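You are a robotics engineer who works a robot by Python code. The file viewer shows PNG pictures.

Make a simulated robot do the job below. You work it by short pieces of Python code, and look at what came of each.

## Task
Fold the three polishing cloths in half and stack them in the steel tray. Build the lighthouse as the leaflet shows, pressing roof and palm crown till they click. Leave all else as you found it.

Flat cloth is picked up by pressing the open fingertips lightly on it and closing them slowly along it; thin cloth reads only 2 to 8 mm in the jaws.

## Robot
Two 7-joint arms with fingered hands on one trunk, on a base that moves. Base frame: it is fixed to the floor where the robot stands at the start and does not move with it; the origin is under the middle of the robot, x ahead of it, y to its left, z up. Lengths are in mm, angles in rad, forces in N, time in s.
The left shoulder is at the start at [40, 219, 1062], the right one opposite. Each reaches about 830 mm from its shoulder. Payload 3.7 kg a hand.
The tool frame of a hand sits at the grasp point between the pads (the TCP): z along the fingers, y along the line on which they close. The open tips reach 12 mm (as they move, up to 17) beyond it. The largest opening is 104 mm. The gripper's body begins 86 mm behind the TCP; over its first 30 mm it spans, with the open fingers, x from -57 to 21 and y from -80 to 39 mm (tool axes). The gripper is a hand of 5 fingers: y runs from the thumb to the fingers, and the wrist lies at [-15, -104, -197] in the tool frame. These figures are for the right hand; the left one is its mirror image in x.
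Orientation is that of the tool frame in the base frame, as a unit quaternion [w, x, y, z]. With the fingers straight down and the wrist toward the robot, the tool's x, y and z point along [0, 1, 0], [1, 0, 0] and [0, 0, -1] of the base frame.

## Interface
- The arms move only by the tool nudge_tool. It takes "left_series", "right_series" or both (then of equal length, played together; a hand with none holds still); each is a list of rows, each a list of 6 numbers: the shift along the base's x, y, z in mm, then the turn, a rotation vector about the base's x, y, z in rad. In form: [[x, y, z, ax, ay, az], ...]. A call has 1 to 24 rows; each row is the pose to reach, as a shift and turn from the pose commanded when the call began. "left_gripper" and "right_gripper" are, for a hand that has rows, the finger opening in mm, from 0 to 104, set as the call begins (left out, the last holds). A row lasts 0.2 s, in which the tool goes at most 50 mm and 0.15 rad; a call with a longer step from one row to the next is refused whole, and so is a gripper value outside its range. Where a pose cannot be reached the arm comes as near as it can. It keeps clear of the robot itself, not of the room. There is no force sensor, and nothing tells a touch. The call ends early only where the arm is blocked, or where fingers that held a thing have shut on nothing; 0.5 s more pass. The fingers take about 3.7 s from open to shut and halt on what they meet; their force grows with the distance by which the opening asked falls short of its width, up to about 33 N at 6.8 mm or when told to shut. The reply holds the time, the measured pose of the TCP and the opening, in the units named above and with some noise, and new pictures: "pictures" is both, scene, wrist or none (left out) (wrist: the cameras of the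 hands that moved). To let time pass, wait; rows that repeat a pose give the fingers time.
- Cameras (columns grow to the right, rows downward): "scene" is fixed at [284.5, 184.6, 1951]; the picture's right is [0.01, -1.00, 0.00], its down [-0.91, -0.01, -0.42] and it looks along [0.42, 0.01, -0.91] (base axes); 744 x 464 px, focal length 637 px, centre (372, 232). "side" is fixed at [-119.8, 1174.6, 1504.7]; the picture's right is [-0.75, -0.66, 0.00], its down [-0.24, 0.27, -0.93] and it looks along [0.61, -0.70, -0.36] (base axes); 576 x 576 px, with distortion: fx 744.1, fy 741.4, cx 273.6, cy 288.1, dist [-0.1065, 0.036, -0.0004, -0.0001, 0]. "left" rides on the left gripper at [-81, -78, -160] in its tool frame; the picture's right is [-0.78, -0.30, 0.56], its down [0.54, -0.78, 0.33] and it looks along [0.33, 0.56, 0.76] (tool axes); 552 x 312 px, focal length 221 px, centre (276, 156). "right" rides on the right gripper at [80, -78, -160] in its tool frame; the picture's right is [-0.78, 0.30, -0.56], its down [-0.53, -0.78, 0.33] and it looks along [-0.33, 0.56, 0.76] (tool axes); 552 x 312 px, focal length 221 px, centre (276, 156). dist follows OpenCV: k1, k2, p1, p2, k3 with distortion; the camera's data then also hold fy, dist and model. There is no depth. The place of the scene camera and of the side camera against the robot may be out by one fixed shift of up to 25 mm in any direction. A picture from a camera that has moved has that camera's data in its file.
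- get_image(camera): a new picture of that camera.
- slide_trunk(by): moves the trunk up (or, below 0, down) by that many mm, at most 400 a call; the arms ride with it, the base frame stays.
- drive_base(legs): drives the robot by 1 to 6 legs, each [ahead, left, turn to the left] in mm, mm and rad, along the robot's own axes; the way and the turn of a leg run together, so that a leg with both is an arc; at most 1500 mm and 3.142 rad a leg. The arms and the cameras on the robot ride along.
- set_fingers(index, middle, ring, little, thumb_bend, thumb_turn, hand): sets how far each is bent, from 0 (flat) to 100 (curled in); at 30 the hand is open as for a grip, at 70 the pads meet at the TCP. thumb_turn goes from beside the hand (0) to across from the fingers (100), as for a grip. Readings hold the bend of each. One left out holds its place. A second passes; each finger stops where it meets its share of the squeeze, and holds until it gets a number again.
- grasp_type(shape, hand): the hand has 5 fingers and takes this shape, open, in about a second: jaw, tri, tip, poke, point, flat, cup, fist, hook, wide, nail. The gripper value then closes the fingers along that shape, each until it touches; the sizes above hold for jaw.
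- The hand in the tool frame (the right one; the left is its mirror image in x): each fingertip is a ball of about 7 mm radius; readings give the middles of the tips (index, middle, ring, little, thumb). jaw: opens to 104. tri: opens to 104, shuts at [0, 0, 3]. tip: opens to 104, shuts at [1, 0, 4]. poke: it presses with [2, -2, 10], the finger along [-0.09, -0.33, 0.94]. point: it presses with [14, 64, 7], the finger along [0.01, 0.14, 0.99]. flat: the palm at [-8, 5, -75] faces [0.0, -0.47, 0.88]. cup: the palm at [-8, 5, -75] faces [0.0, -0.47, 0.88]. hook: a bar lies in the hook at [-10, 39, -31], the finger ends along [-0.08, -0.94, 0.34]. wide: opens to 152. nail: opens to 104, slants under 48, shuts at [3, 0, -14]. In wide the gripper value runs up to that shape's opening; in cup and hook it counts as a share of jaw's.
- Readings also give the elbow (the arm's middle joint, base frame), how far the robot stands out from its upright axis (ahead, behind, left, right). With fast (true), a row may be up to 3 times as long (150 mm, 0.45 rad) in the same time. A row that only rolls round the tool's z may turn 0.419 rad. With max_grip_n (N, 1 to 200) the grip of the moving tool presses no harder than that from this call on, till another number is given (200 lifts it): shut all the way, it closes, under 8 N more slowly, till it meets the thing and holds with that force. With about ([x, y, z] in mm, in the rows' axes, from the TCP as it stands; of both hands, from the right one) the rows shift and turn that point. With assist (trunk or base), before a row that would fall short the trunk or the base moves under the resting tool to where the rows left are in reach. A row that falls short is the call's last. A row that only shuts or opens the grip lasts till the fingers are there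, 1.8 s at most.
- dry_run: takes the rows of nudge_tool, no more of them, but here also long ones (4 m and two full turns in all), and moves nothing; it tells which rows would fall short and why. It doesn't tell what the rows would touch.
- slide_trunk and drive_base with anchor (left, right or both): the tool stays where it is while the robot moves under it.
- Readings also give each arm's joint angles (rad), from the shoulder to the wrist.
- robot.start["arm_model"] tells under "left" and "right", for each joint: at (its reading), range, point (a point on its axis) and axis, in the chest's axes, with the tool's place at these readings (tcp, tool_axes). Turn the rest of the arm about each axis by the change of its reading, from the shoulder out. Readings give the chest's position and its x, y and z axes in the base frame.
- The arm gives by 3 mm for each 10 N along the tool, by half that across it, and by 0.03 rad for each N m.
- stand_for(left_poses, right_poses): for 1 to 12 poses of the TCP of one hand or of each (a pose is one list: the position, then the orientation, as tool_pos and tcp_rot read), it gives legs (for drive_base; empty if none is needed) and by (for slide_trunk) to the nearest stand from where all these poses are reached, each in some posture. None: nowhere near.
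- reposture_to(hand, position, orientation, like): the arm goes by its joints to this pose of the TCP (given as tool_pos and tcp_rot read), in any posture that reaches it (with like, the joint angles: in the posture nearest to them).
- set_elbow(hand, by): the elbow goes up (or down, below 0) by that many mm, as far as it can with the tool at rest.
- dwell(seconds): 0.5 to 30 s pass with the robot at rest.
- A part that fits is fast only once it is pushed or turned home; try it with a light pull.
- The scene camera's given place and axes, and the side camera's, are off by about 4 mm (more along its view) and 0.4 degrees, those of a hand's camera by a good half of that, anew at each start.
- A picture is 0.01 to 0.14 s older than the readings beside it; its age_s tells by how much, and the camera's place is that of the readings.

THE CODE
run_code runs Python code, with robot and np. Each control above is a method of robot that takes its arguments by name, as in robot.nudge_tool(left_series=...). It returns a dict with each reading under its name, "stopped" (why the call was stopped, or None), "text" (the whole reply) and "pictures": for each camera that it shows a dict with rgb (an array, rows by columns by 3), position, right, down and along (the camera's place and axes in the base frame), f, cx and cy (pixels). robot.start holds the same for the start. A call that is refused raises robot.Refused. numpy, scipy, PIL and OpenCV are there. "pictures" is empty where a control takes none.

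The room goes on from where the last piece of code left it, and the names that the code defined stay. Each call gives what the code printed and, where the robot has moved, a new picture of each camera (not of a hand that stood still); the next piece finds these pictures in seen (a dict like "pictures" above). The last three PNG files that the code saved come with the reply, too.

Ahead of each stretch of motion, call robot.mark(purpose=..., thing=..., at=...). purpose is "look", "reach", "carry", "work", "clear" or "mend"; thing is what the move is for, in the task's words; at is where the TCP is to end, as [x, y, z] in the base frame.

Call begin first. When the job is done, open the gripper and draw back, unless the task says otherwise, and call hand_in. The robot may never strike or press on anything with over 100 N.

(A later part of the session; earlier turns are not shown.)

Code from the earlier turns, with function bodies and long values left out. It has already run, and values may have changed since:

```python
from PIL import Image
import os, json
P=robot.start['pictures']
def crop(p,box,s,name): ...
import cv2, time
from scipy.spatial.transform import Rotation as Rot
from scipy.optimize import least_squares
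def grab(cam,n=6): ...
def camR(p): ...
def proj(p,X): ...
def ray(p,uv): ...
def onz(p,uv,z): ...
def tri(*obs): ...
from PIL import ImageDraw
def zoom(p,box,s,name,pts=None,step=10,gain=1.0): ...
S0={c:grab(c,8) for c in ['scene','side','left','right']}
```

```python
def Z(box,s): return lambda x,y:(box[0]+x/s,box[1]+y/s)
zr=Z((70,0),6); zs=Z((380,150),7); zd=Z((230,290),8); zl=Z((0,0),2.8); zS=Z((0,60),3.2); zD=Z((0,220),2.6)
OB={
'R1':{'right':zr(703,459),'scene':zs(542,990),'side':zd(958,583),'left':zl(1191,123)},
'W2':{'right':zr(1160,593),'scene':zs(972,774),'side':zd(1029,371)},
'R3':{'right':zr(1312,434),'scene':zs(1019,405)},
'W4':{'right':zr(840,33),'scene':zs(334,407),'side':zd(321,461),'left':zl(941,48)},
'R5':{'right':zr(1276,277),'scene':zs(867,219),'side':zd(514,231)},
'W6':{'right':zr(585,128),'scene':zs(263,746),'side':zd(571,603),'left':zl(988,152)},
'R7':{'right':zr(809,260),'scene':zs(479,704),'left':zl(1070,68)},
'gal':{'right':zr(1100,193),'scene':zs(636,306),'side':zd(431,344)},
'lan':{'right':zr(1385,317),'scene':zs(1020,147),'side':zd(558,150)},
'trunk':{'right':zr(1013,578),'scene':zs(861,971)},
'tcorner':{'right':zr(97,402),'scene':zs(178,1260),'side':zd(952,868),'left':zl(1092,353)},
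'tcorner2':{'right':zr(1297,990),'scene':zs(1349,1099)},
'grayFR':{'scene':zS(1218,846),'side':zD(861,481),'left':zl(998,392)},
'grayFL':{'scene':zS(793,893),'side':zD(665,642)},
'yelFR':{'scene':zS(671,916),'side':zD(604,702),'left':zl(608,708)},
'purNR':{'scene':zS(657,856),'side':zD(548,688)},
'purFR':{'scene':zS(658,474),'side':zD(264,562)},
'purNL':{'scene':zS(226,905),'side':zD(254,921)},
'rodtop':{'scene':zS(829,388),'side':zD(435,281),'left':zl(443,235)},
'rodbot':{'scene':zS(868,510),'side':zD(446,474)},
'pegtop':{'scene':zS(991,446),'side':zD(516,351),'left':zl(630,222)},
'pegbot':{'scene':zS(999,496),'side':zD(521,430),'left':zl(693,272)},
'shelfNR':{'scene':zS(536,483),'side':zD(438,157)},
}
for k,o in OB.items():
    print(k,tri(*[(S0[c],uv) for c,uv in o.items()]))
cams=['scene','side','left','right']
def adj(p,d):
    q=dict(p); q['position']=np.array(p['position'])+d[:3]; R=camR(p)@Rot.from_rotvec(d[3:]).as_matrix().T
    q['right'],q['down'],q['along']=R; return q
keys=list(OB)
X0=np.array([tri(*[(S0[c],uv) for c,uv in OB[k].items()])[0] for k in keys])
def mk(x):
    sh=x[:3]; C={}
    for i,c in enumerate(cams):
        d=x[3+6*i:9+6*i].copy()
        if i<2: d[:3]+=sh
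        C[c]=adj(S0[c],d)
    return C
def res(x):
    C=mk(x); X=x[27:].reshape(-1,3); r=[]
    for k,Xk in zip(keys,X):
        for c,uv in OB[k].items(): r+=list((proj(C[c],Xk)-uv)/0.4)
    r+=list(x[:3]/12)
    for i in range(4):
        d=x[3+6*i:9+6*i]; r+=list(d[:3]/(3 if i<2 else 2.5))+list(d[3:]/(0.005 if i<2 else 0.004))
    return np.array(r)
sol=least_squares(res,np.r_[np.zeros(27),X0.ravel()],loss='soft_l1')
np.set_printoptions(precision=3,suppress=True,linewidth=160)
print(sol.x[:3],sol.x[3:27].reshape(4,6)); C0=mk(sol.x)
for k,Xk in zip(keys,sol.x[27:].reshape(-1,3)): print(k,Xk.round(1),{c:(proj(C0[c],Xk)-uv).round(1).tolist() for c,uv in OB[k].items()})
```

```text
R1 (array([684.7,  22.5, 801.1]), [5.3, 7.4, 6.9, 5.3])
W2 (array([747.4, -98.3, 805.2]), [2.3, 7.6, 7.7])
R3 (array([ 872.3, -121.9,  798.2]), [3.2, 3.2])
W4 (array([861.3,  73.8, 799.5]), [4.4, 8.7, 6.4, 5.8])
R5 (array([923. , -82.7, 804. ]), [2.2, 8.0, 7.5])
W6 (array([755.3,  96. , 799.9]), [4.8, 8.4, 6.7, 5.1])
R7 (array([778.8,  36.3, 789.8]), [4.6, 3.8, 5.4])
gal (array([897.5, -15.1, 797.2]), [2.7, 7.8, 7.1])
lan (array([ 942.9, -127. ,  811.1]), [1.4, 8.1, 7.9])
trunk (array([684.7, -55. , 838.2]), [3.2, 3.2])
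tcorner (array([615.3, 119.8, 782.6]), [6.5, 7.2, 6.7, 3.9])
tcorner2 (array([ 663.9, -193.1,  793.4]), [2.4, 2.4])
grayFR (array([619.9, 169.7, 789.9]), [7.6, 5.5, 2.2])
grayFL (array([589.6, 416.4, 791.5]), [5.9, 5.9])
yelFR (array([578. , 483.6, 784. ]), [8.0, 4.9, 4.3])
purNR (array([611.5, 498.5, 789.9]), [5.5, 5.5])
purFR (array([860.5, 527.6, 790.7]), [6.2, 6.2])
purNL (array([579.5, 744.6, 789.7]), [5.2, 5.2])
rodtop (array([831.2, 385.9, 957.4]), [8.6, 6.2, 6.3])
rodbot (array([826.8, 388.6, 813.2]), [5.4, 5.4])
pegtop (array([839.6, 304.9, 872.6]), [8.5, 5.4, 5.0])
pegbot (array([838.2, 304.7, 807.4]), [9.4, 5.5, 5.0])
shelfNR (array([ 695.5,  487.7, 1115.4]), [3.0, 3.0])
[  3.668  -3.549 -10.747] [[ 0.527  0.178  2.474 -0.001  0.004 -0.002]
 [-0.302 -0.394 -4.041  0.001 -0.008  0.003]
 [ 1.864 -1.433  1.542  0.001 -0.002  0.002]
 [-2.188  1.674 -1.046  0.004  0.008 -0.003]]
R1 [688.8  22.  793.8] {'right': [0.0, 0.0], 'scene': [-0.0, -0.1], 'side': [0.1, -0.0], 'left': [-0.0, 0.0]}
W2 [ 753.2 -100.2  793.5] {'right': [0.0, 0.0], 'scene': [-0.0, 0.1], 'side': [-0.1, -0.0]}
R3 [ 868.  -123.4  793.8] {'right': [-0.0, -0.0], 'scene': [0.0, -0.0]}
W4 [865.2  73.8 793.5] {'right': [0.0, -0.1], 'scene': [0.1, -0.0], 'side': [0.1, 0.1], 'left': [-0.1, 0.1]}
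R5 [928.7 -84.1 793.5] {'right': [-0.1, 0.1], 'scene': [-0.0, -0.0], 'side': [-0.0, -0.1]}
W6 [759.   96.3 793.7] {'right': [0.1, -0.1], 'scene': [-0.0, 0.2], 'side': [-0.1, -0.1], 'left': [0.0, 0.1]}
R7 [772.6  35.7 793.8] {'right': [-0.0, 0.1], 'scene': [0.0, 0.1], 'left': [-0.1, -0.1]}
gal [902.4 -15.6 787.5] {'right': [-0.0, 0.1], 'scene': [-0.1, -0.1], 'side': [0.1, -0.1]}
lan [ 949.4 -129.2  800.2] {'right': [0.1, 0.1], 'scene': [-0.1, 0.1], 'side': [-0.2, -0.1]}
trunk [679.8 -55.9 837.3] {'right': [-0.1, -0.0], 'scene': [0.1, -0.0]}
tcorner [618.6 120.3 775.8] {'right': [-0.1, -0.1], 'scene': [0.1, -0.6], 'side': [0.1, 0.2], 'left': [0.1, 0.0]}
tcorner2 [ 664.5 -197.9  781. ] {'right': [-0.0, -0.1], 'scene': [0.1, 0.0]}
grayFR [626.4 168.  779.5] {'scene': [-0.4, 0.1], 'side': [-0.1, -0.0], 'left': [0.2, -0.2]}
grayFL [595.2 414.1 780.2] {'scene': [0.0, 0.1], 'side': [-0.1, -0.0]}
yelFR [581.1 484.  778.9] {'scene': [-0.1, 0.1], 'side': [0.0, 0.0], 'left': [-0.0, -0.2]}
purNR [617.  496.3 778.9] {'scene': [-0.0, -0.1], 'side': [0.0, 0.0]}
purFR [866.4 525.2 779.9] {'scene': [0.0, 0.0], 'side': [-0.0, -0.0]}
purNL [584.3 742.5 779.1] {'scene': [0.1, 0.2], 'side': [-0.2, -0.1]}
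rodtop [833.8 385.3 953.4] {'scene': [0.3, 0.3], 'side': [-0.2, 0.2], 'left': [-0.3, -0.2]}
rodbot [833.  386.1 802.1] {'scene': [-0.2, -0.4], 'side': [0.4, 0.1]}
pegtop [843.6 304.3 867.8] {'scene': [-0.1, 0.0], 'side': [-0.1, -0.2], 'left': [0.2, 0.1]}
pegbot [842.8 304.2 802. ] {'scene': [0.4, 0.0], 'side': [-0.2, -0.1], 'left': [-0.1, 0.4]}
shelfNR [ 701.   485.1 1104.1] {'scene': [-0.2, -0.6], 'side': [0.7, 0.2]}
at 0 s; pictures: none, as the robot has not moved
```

```python
sc,sd=C0['scene'],C0['side']
zoom(sc,(0,70,200,250),7,'a.png',gain=1.2)
zoom(sd,(0,190,230,390),6,'b.png',gain=1.2)
# top view
def topview(p,z,x0,x1,y0,y1,s,name,grid=50,gain=1.2):
    xs=np.arange(x1,x0,-1/s); ys=np.arange(y1,y0,-1/s)
    X,Y=np.meshgrid(xs,ys,indexing='ij'); pts=np.stack([X.ravel(),Y.ravel(),np.full(X.size,z)],1)
    uv=proj(p,pts).reshape(X.shape+(2,)).astype(np.float32)-0.5
    dep=((pts-p['position'])@camR(p)[2]).reshape(X.shape)
    uv[dep<10]=-10
    im=cv2.remap(p['rgb'],uv[...,0],uv[...,1],cv2.INTER_CUBIC)
    im=np.clip(im*gain,0,255).astype(np.uint8); I=Image.fromarray(im); d=ImageDraw.Draw(I,'RGBA')
    if grid:
        for x in range(int(np.ceil(x0/grid)*grid),int(x1),grid):
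            d.line([(0,(x1-x)*s),(I.width,(x1-x)*s)],fill=(255,255,255,60)); d.text((2,(x1-x)*s),str(x),fill=(255,255,0))
        for y in range(int(np.ceil(y0/grid)*grid),int(y1),grid):
            d.line([((y1-y)*s,0),((y1-y)*s,I.height)],fill=(255,255,255,60)); d.text(((y1-y)*s+2,2),str(y),fill=(255,255,0))
    if name: I.save(name)
    return I
topview(sc,779,200,1050,-300,950,1.2,'c.png')
for n,uv in dict(yelNR=zD(975,857),grayNL=zD(1024,784),tabNRedge=zD(1150,712),tabN2=zD(975,922),tabFR=zD(553,360),tabF2=zD(0,692)).items(): print(n,onz(sd,uv,779))
```

```text
yelNR [330.611 454.108 779.   ]
grayNL [344.475 384.508 779.   ]
tabNRedge [323.412 278.281 779.   ]
tabN2 [301.988 495.936 779.   ]
tabFR [943.784 172.908 779.   ]
tabF2 [866.808 727.107 779.   ]
at 0 s; pictures: a.png, b.png, c.png
```

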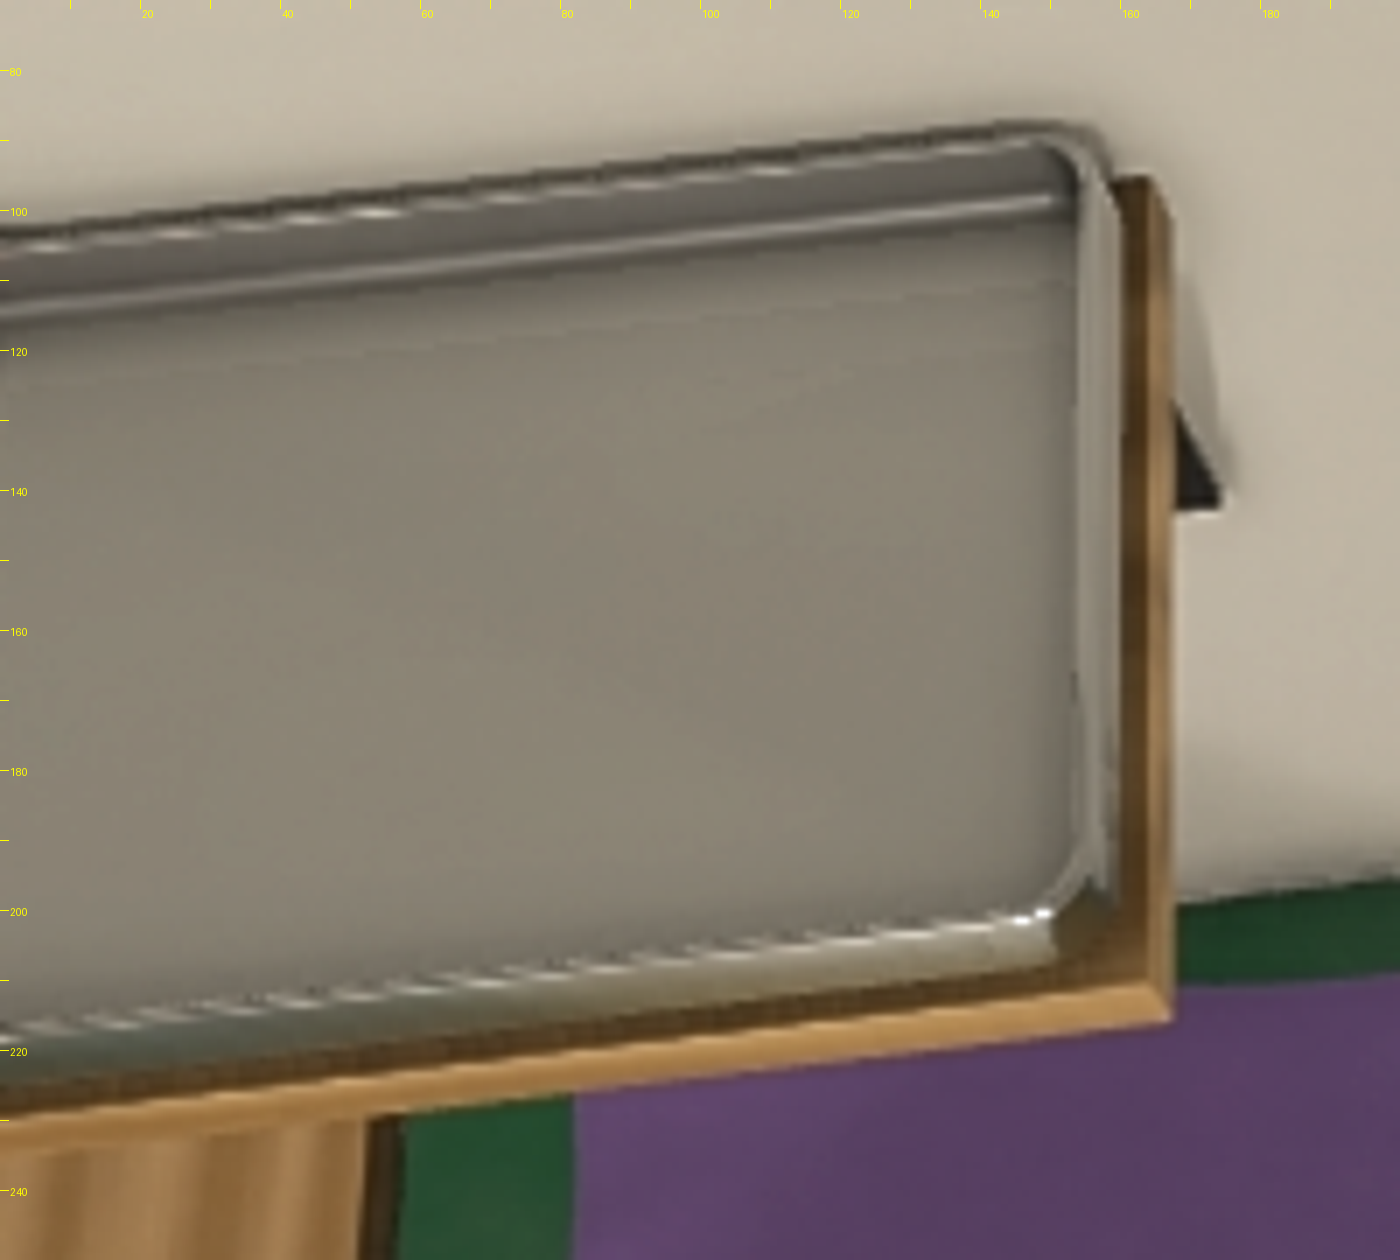

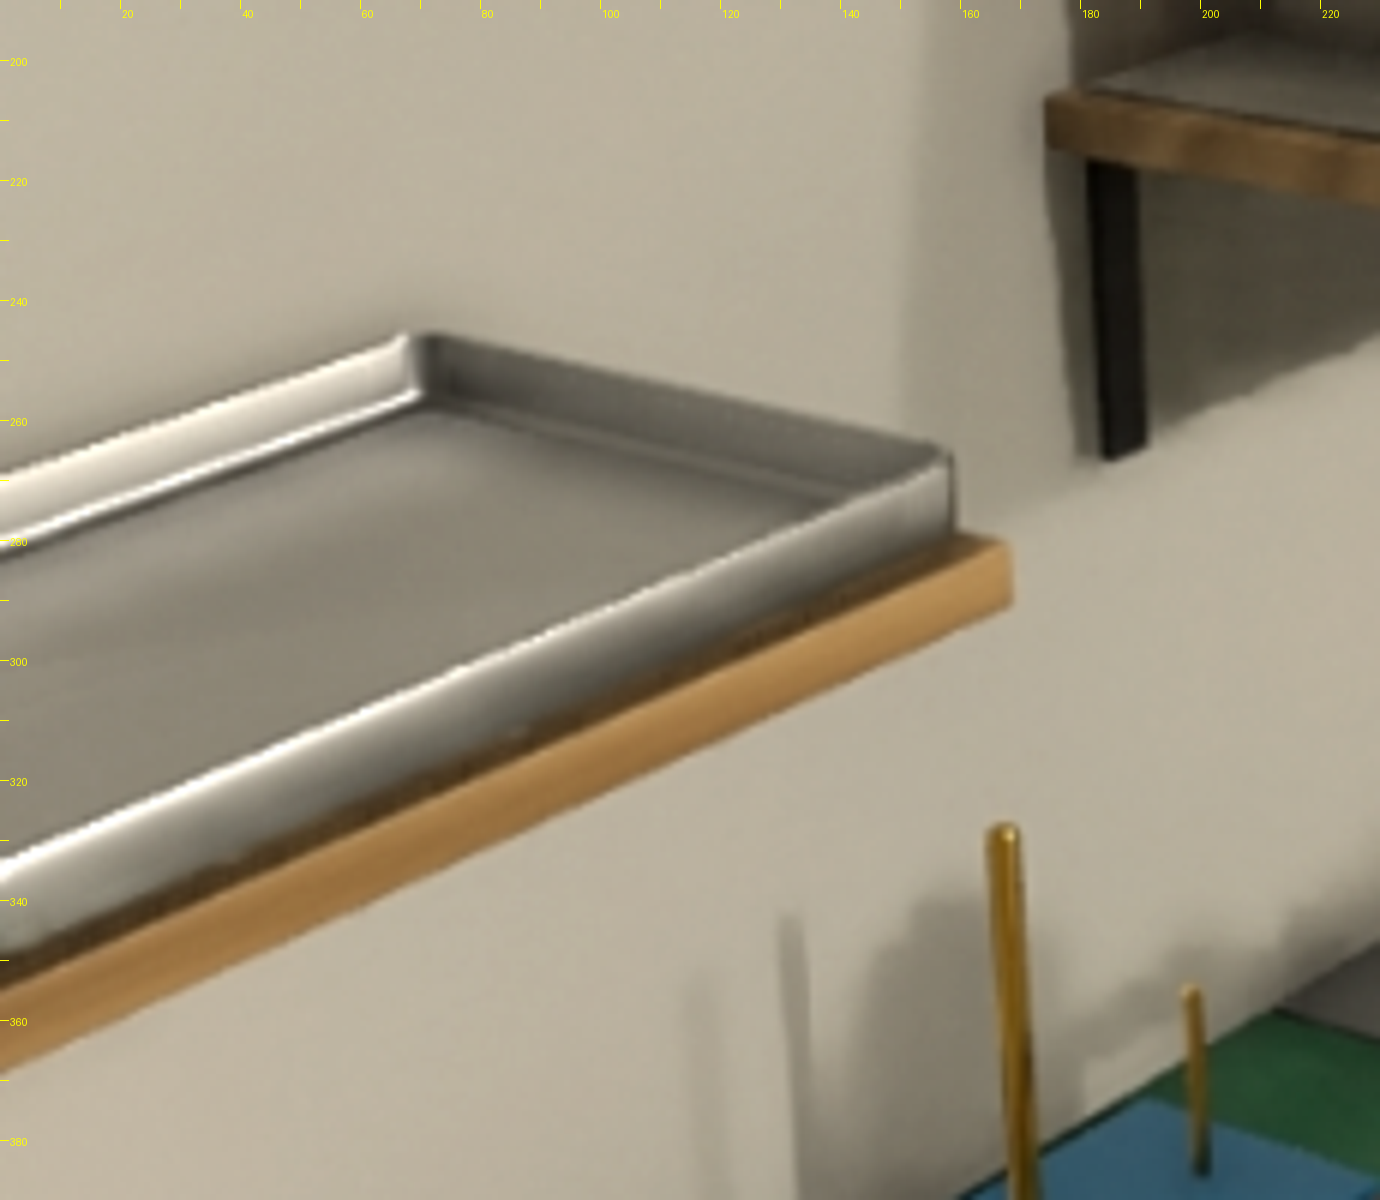

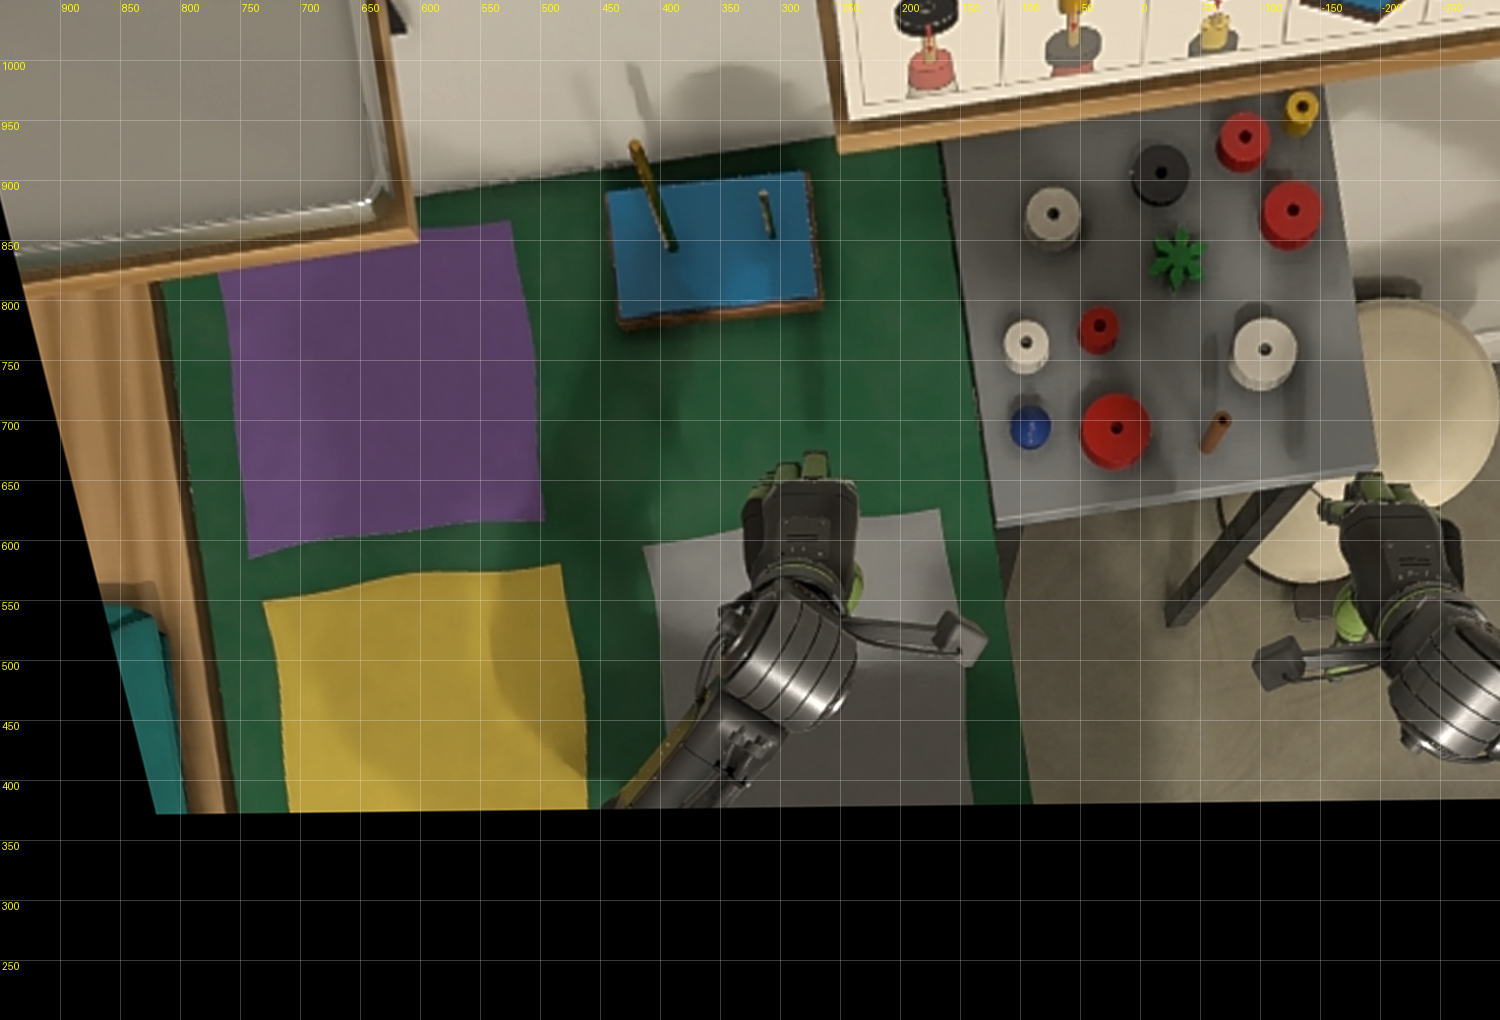

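```python
A=0.138
eu=np.array([np.cos(A),np.sin(A),0]); ev=np.array([-np.sin(A),np.cos(A),0]); ez=np.array([0,0,1.])
RM=np.array([eu,ev,ez]).T
def toB(r): return RM@np.array(r,float)
def toR(b): return (np.array(b,float)@RM)
za=Z((0,70),7); zb=Z((0,190),6)
X,e=tri((sc,za(1145,985)),(sd,zb(1005,543))); print('shelf NR top',toR(X),e)
X,e=tri((sc,za(1172,1020)),(sd,zb(1013,603))); print('shelf NR bot',toR(X),e)
X,e=tri((sc,za(1075,140)),(sd,zb(425,333))); print('tray FR rim',toR(X),e)
X,e=tri((sc,za(1070,895)),(sd,zb(948,455))); print('tray NR rim',toR(X),e)
zrim=X[2]
for uv in [za(0,228),za(1000,122),za(0,1025),za(1000,915),za(1080,300),za(1080,800)]: print('rim',toR(onz(sc,uv,zrim)))
for uv in [zb(0,865),zb(0,478)]: print('rim side',toR(onz(sd,uv,zrim)))
print('shelf far',toR(onz(sc,za(1148,177),1104)))
X,e=tri((sc,zS(1089,383)),(sd,(180+505/6,40+1085/6))); print('leaf shelf NL top',toR(X),e)
X,e=tri((sc,(320+1250/4,575/4)),(sd,(180+1157/6,40+822/6))); print('leaf shelf NR top',toR(X),e)
for k,Xk in zip(keys,sol.x[27:].reshape(-1,3)): print(k,toR(Xk).round(1))
zoom(C0['right'],(0,150,276,312),5,'a.png',gain=2.5)
def Rt(yaw=0,pitch=0,roll=0,room=True):
    R0=np.array([[0,1,0],[1,0,0],[0,0,-1.]]).T
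    return Rot.from_rotvec([0,0,yaw+(A if room else 0)])*Rot.from_rotvec([roll,0,0])*Rot.from_rotvec([0,-pitch,0])*Rot.from_matrix(R0)
def quat(R): q=R.as_quat(); return [q[3],q[0],q[1],q[2]]
def pose(r,R): return [float(v) for v in list(toB(r))+quat(R)]
for u in [700,800,900,950]:
    r=robot.stand_for(left_poses=[pose([u,630,790],Rt())],right_poses=[pose([u,430,790],Rt())]); print(u,r['text'])
```

```text
shelf NR top [ 760.115  388.833 1106.   ] [0.1, 0.1]
shelf NR bot [ 759.68   387.884 1089.6  ] [0.2, 0.2]
tray FR rim [ 959.399  398.208 1131.1  ] [0.4, 0.4]
tray NR rim [ 769.841  397.074 1130.   ] [0.1, 0.1]
rim [ 966.543  633.233 1130.   ]
rim [ 967.872  415.503 1130.   ]
rim [ 767.26   611.195 1130.   ]
rim [ 767.139  411.293 1130.   ]
rim [ 917.543  397.159 1130.   ]
rim [ 792.092  395.439 1130.   ]
rim side [ 762.029  689.189 1130.   ]
rim side [ 960.66   537.691 1130.   ]
shelf far [ 969.09   390.443 1104.   ]
leaf shelf NL top [ 761.333  127.178 1137.4  ] [0.3, 0.3]
leaf shelf NR top [ 766.288 -309.656 1136.3  ] [2.0, 2.0]
R1 [685.3 -73.  793.8]
W2 [ 732.3 -202.8  793.5]
R3 [ 842.7 -241.6  793.8]
W4 [867.1 -45.9 793.5]
R5 [ 908.3 -211.1  793.5]
W6 [765.   -9.  793.7]
R7 [770.1 -70.9 793.8]
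gal [ 891.6 -139.6  787.5]
lan [ 922.6 -258.5  800.2]
trunk [ 665.7 -148.9  837.3]
tcorner [629.2  34.  775.8]
tcorner2 [ 631.  -287.4  781. ]
grayFR [643.6  80.2 779.5]
grayFL [646.5 328.3 780.2]
yelFR [642.1 399.4 778.9]
purNR [679.4 406.7 778.9]
purFR [930.5 401.1 779.9]
purNL [680.9 655.  779.1]
rodtop [878.9 266.9 953.4]
rodbot [878.2 267.8 802.1]
pegtop [877.4 185.4 867.8]
pegbot [876.6 185.4 802. ]
shelfNR [ 761.1  384.1 1104.1]
700 legs: [[150.0, 375.0, 0.0]]
by: 0.0
800 legs: [[225.0, 375.0, 0.0], [0.0, 0.0, 0.262]]
by: 0.0
900 legs: [[225.0, 375.0, 0.0], [0.0, 0.0, 0.262]]
by: 0.0
950 legs: None
by: None
at 0 s; pictures: scene, side, a.png
```

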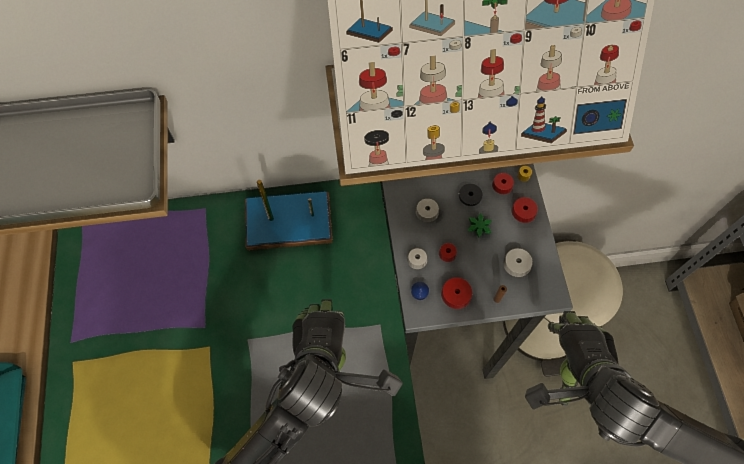

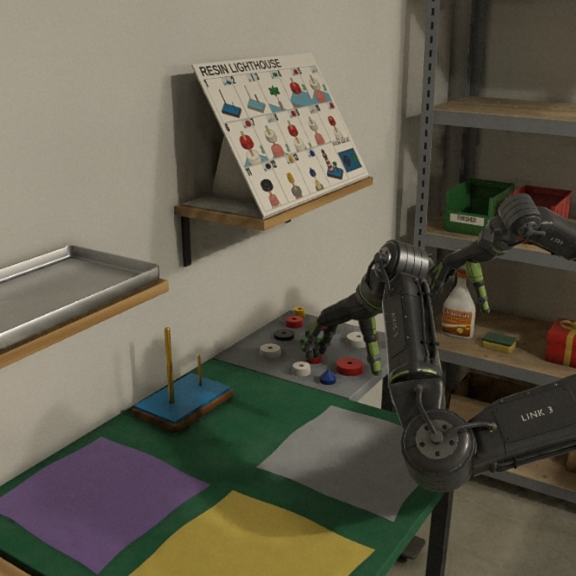

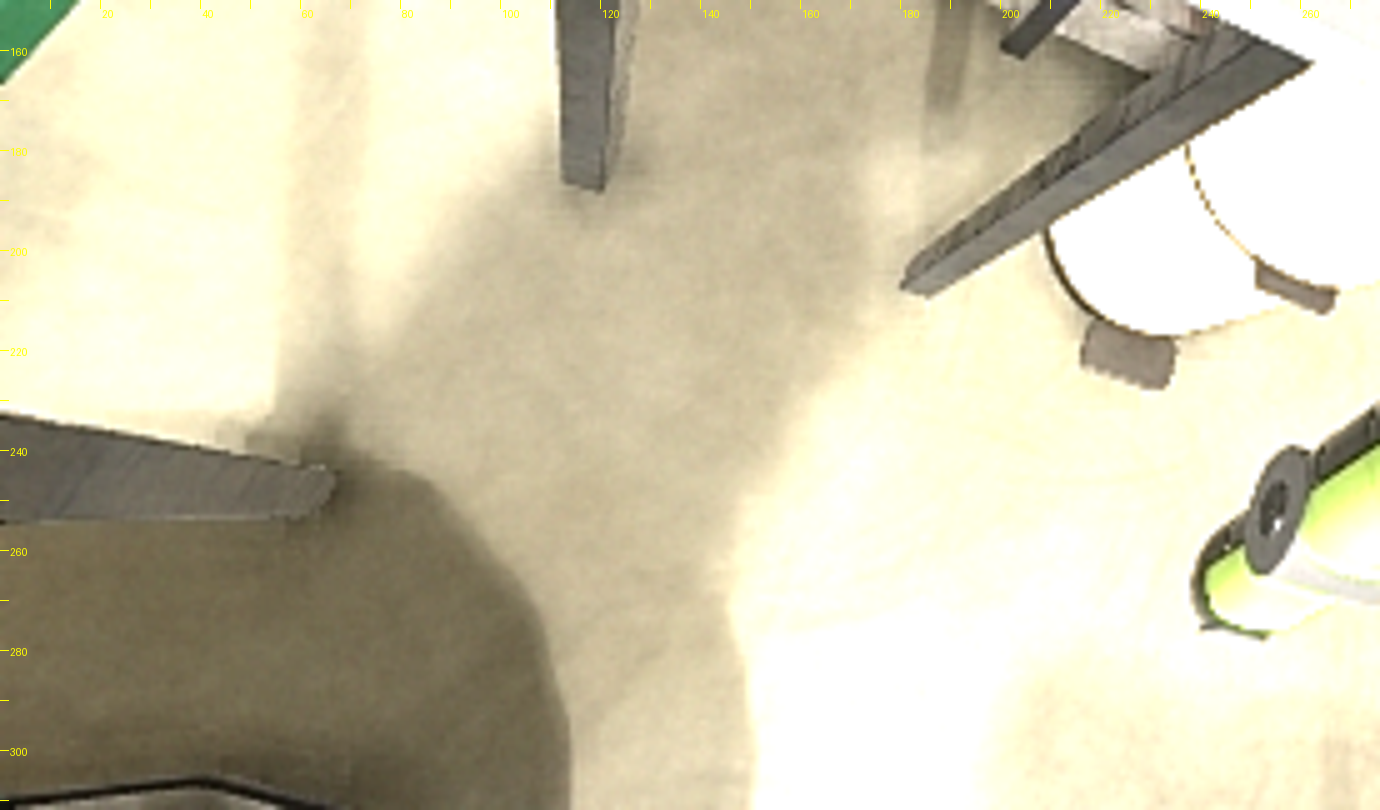

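```python
pr=C0['right']
for uv in [(0,310.5),(40,305.6),(66,311)]:
    print(uv,[onz(pr,uv,z).round(0).tolist() for z in (100,200,300,400)])
print('green leg foot',toR(onz(pr,(62,249),0)),'gray leg L',toR(onz(pr,(116,187),0)),'gray leg R',toR(onz(pr,(184,207),0)))
print('bin pedal',toR(onz(pr,(226,224),20)))
for v in [530,350,200,0,-150,-400,900]:
    for u in [750,800,850,900,950,1000,1100]:
        r=robot.stand_for(left_poses=[pose([u,v+100,790],Rt())],right_poses=[pose([u,v-100,790],Rt())])
        L=r.get('legs')
        print(v,u,L,r.get('by'), None if not L else toR([L[0][0],L[0][1],0]).round(0))
```

```text
(0, 310.5) [[232.0, 119.0, 100.0], [254.0, 104.0, 200.0], [275.0, 88.0, 300.0], [296.0, 73.0, 400.0]]
(40, 305.6) [[262.0, 49.0, 100.0], [280.0, 41.0, 200.0], [299.0, 32.0, 300.0], [317.0, 23.0, 400.0]]
(66, 311) [[266.0, -16.0, 100.0], [283.0, -18.0, 200.0], [301.0, -20.0, 300.0], [319.0, -22.0, 400.0]]
green leg foot [409.462  55.461   0.   ] gray leg L [658.958  11.562   0.   ] gray leg R [ 668.501 -267.103    0.   ]
bin pedal [ 650.464 -478.911   20.   ]
530 750 [[225.0, 375.0, 0.0]] 0.0 [274. 340.   0.]
530 800 [[225.0, 375.0, 0.0], [0.0, 0.0, 0.262]] 0.0 [274. 340.   0.]
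530 850 [[225.0, 375.0, 0.0], [0.0, 0.0, 0.262]] 0.0 [274. 340.   0.]
530 900 [[225.0, 375.0, 0.0], [0.0, 0.0, 0.262]] 0.0 [274. 340.   0.]
530 950 None None None
530 1000 None None None
530 1100 None None None
350 750 [[150.0, 300.0, 0.0]] 0.0 [190. 277.   0.]
350 800 [[225.0, 375.0, 0.0]] 0.0 [274. 340.   0.]
350 850 [[225.0, 375.0, 0.0]] 0.0 [274. 340.   0.]
350 900 [[225.0, 375.0, 0.0]] 0.0 [274. 340.   0.]
350 950 [[225.0, 375.0, 0.0]] 0.0 [274. 340.   0.]
350 1000 None None None
350 1100 None None None
200 750 [[150.0, 300.0, 0.0]] 0.0 [190. 277.   0.]
200 800 [[225.0, 375.0, 0.0]] 0.0 [274. 340.   0.]
200 850 [[225.0, 375.0, 0.0]] 0.0 [274. 340.   0.]
200 900 [[225.0, 375.0, 0.0]] 0.0 [274. 340.   0.]
200 950 [[225.0, 375.0, 0.0]] 0.0 [274. 340.   0.]
200 1000 None None None
200 1100 None None None
0 750 [[225.0, -150.0, 0.0], [0.0, 0.0, 0.262]] 0.0 [ 202. -180.    0.]
0 800 [[375.0, -225.0, 0.0], [0.0, 0.0, 0.262]] 0.0 [ 340. -274.    0.]
0 850 [[375.0, -225.0, 0.0], [0.0, 0.0, 0.524]] 0.0 [ 340. -274.    0.]
0 900 [[375.0, -225.0, 0.0], [0.0, 0.0, 0.262]] 0.0 [ 340. -274.    0.]
0 950 [[375.0, -225.0, 0.0], [0.0, 0.0, 0.262]] -100.0 [ 340. -274.    0.]
0 1000 None None None
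0 1100 None None None
-150 750 [[225.0, -150.0, 0.0]] 0.0 [ 202. -180.    0.]
-150 800 [[300.0, -225.0, 0.0]] 0.0 [ 266. -264.    0.]
-150 850 [[375.0, -225.0, 0.0]] 0.0 [ 340. -274.    0.]
-150 900 [[375.0, -225.0, 0.0], [0.0, 0.0, 0.262]] 0.0 [ 340. -274.    0.]
-150 950 [[375.0, -225.0, 0.0], [0.0, 0.0, 0.262]] -100.0 [ 340. -274.    0.]
-150 1000 [[375.0, -225.0, 0.0], [0.0, 0.0, 0.262]] -100.0 [ 340. -274.    0.]
-150 1100 None None None
-400 750 [[225.0, -225.0, 0.0]] 0.0 [ 192. -254.    0.]
-400 800 [[300.0, -225.0, 0.0]] 0.0 [ 266. -264.    0.]
-400 850 [[300.0, -225.0, 0.0]] 0.0 [ 266. -264.    0.]
-400 900 [[375.0, -225.0, 0.0]] 0.0 [ 340. -274.    0.]
-400 950 [[375.0, -225.0, 0.0]] -100.0 [ 340. -274.    0.]
-400 1000 [[375.0, -225.0, 0.0]] -100.0 [ 340. -274.    0.]
-400 1100 None None None
900 750 None None None
900 800 None None None
900 850 None None None
900 900 None None None
900 950 None None None
900 1000 None None None
900 1100 None None None
at 0 s; pictures: scene, side
```

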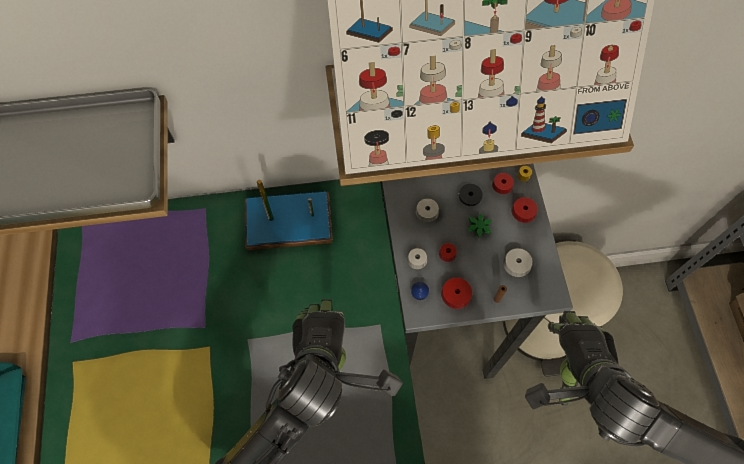

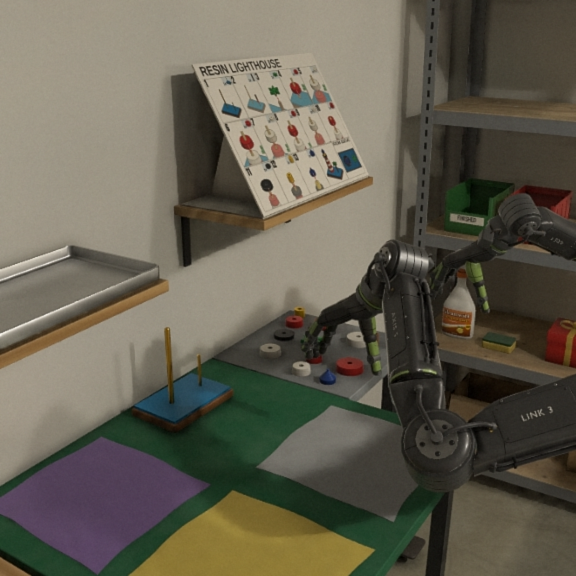

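```python
st=set()
for v in [100,200,300,400,500,600]:
    for u in [520,600,640,670,700,730]:
        r=robot.stand_for(left_poses=[pose([u,v+100,790],Rt())],right_poses=[pose([u,v-100,790],Rt())])
        L=r.get('legs'); print(v,u,L,r.get('by'),end=' | ')
    print()
AM=robot.start['arm_model']
def fk(hand,q):
    m=AM[hand]; T=np.eye(4); pts=[]
    for i in range(7):
        p=np.array(m['point'][i]);a=np.array(m['axis'][i]);a=a/np.linalg.norm(a)
        pts.append((T@np.r_[p,1])[:3])
        R=Rot.from_rotvec(a*(q[i]-m['at'][i])).as_matrix(); Ti=np.eye(4);Ti[:3,:3]=R;Ti[:3,3]=p-R@p; T=T@Ti
    return (T@np.r_[m['tcp'],1])[:3], T[:3,:3]@np.array(m['tool_axes']).T, np.array(pts)
print(fk('left',robot.start['left_joint angles']))
```

```text
100 520 [] 0.0 | 100 600 [[75.0, 0.0, 0.0]] 0.0 | 100 640 [[75.0, 75.0, 0.0]] 0.0 | 100 670 [[75.0, 150.0, 0.0]] 0.0 | 100 700 [[75.0, 225.0, 0.0]] 0.0 | 100 730 [[150.0, 300.0, 0.0]] 0.0 | 
200 520 [[75.0, 0.0, 0.0]] 0.0 | 200 600 [[75.0, 75.0, 0.0]] 0.0 | 200 640 [[75.0, 150.0, 0.0]] 0.0 | 200 670 [[75.0, 75.0, 0.0], [0.0, 0.0, 0.262]] 0.0 | 200 700 [[75.0, 225.0, 0.0]] 0.0 | 200 730 [[150.0, 300.0, 0.0]] 0.0 | 
300 520 [[75.0, 75.0, 0.0]] 0.0 | 300 600 [[75.0, 150.0, 0.0]] 0.0 | 300 640 [[75.0, 225.0, 0.0]] 0.0 | 300 670 [[75.0, 150.0, 0.0], [0.0, 0.0, 0.262]] 0.0 | 300 700 [[75.0, 300.0, 0.0]] 0.0 | 300 730 [[150.0, 300.0, 0.0]] 0.0 | 
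400 520 [[75.0, 150.0, 0.0]] 0.0 | 400 600 [[75.0, 225.0, 0.0]] 0.0 | 400 640 [[75.0, 300.0, 0.0]] 0.0 | 400 670 [[150.0, 300.0, 0.0]] 0.0 | 400 700 [[150.0, 300.0, 0.0]] 0.0 | 400 730 [[150.0, 300.0, 0.0]] 0.0 | 
500 520 [[0.0, 300.0, 0.0]] 0.0 | 500 600 [[150.0, 300.0, 0.0]] 0.0 | 500 640 [[150.0, 300.0, 0.0]] 0.0 | 500 670 [[150.0, 375.0, 0.0]] 0.0 | 500 700 [[150.0, 375.0, 0.0]] 0.0 | 500 730 [[225.0, 375.0, 0.0]] 0.0 | 
600 520 [[75.0, 375.0, 0.0]] 0.0 | 600 600 [[150.0, 375.0, 0.0]] 0.0 | 600 640 [[150.0, 375.0, 0.0]] 0.0 | 600 670 [[225.0, 375.0, 0.0]] 0.0 | 600 700 [[225.0, 375.0, 0.0]] 0.0 | 600 730 [[225.0, 375.0, 0.0], [0.0, 0.0, 0.262]] 0.0 | 
(array([ 532.121,  244.752, -127.167]), array([[ 0.004,  1.   , -0.004],
       [ 1.   , -0.004, -0.003],
       [-0.003, -0.004, -1.   ]]), array([[  37.7  ,  150.1  ,    0.7  ],
       [  37.7  ,  218.6  ,    0.8  ],
       [  99.087,  282.88 ,  -33.262],
       [ 256.865,  424.526, -102.223],
       [ 322.991,  379.284,  -49.692],
       [ 428.444,  260.613,   70.492],
       [ 461.415,  260.404,   26.471]]))
at 0 s; pictures: scene, side
```

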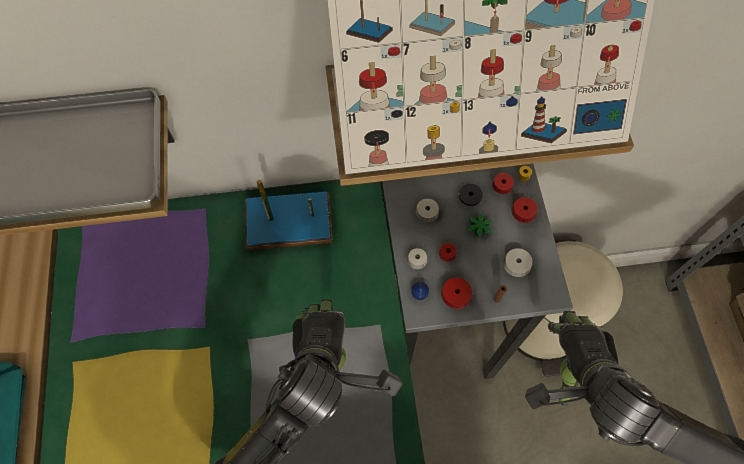

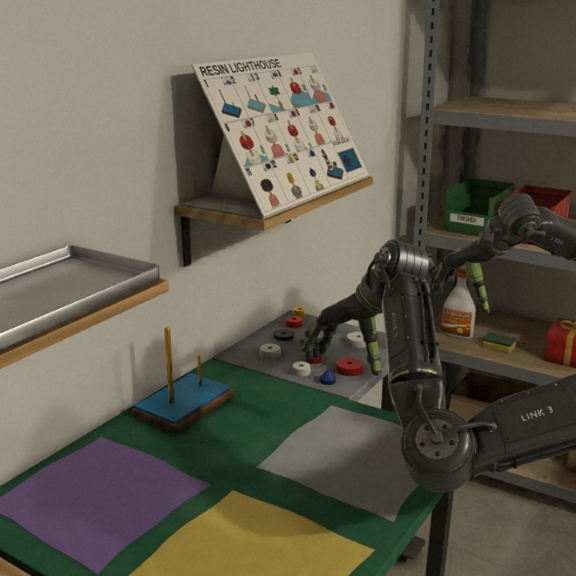

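```python
def topR(p,z,u0,u1,v0,v1,s,name=None,grid=50,gain=1.2):
    us=np.arange(u1,u0,-1/s); vs=np.arange(v1,v0,-1/s)
    U,V=np.meshgrid(us,vs,indexing='ij'); pts=np.stack([U.ravel(),V.ravel(),np.full(U.size,z)],1)@RM.T
    uv=proj(p,pts).reshape(U.shape+(2,)).astype(np.float32)-0.5
    dep=((pts-p['position'])@camR(p)[2]).reshape(U.shape); uv[dep<10]=-10
    im=cv2.remap(p['rgb'],uv[...,0],uv[...,1],cv2.INTER_CUBIC)
    im=np.clip(im*gain,0,255).astype(np.uint8); I=Image.fromarray(im); d=ImageDraw.Draw(I,'RGBA')
    if grid:
        for x in range(int(np.ceil(u0/grid)*grid),int(u1),grid):
            d.line([(0,(u1-x)*s),(I.width,(u1-x)*s)],fill=(255,255,255,50)); d.text((2,(u1-x)*s),str(x),fill=(255,255,0))
        for y in range(int(np.ceil(v0/grid)*grid),int(v1),grid):
            d.line([((v1-y)*s,0),((v1-y)*s,I.height)],fill=(255,255,255,50)); d.text(((v1-y)*s+2,2),str(y),fill=(255,255,0))
    if name: I.save(name)
    return I
topR(sd,779,330,980,0,760,1.6,'a.png'); topR(sc,779,330,980,0,760,1.6,'b.png')
```

```text
at 0 s; pictures: a.png, b.png
```

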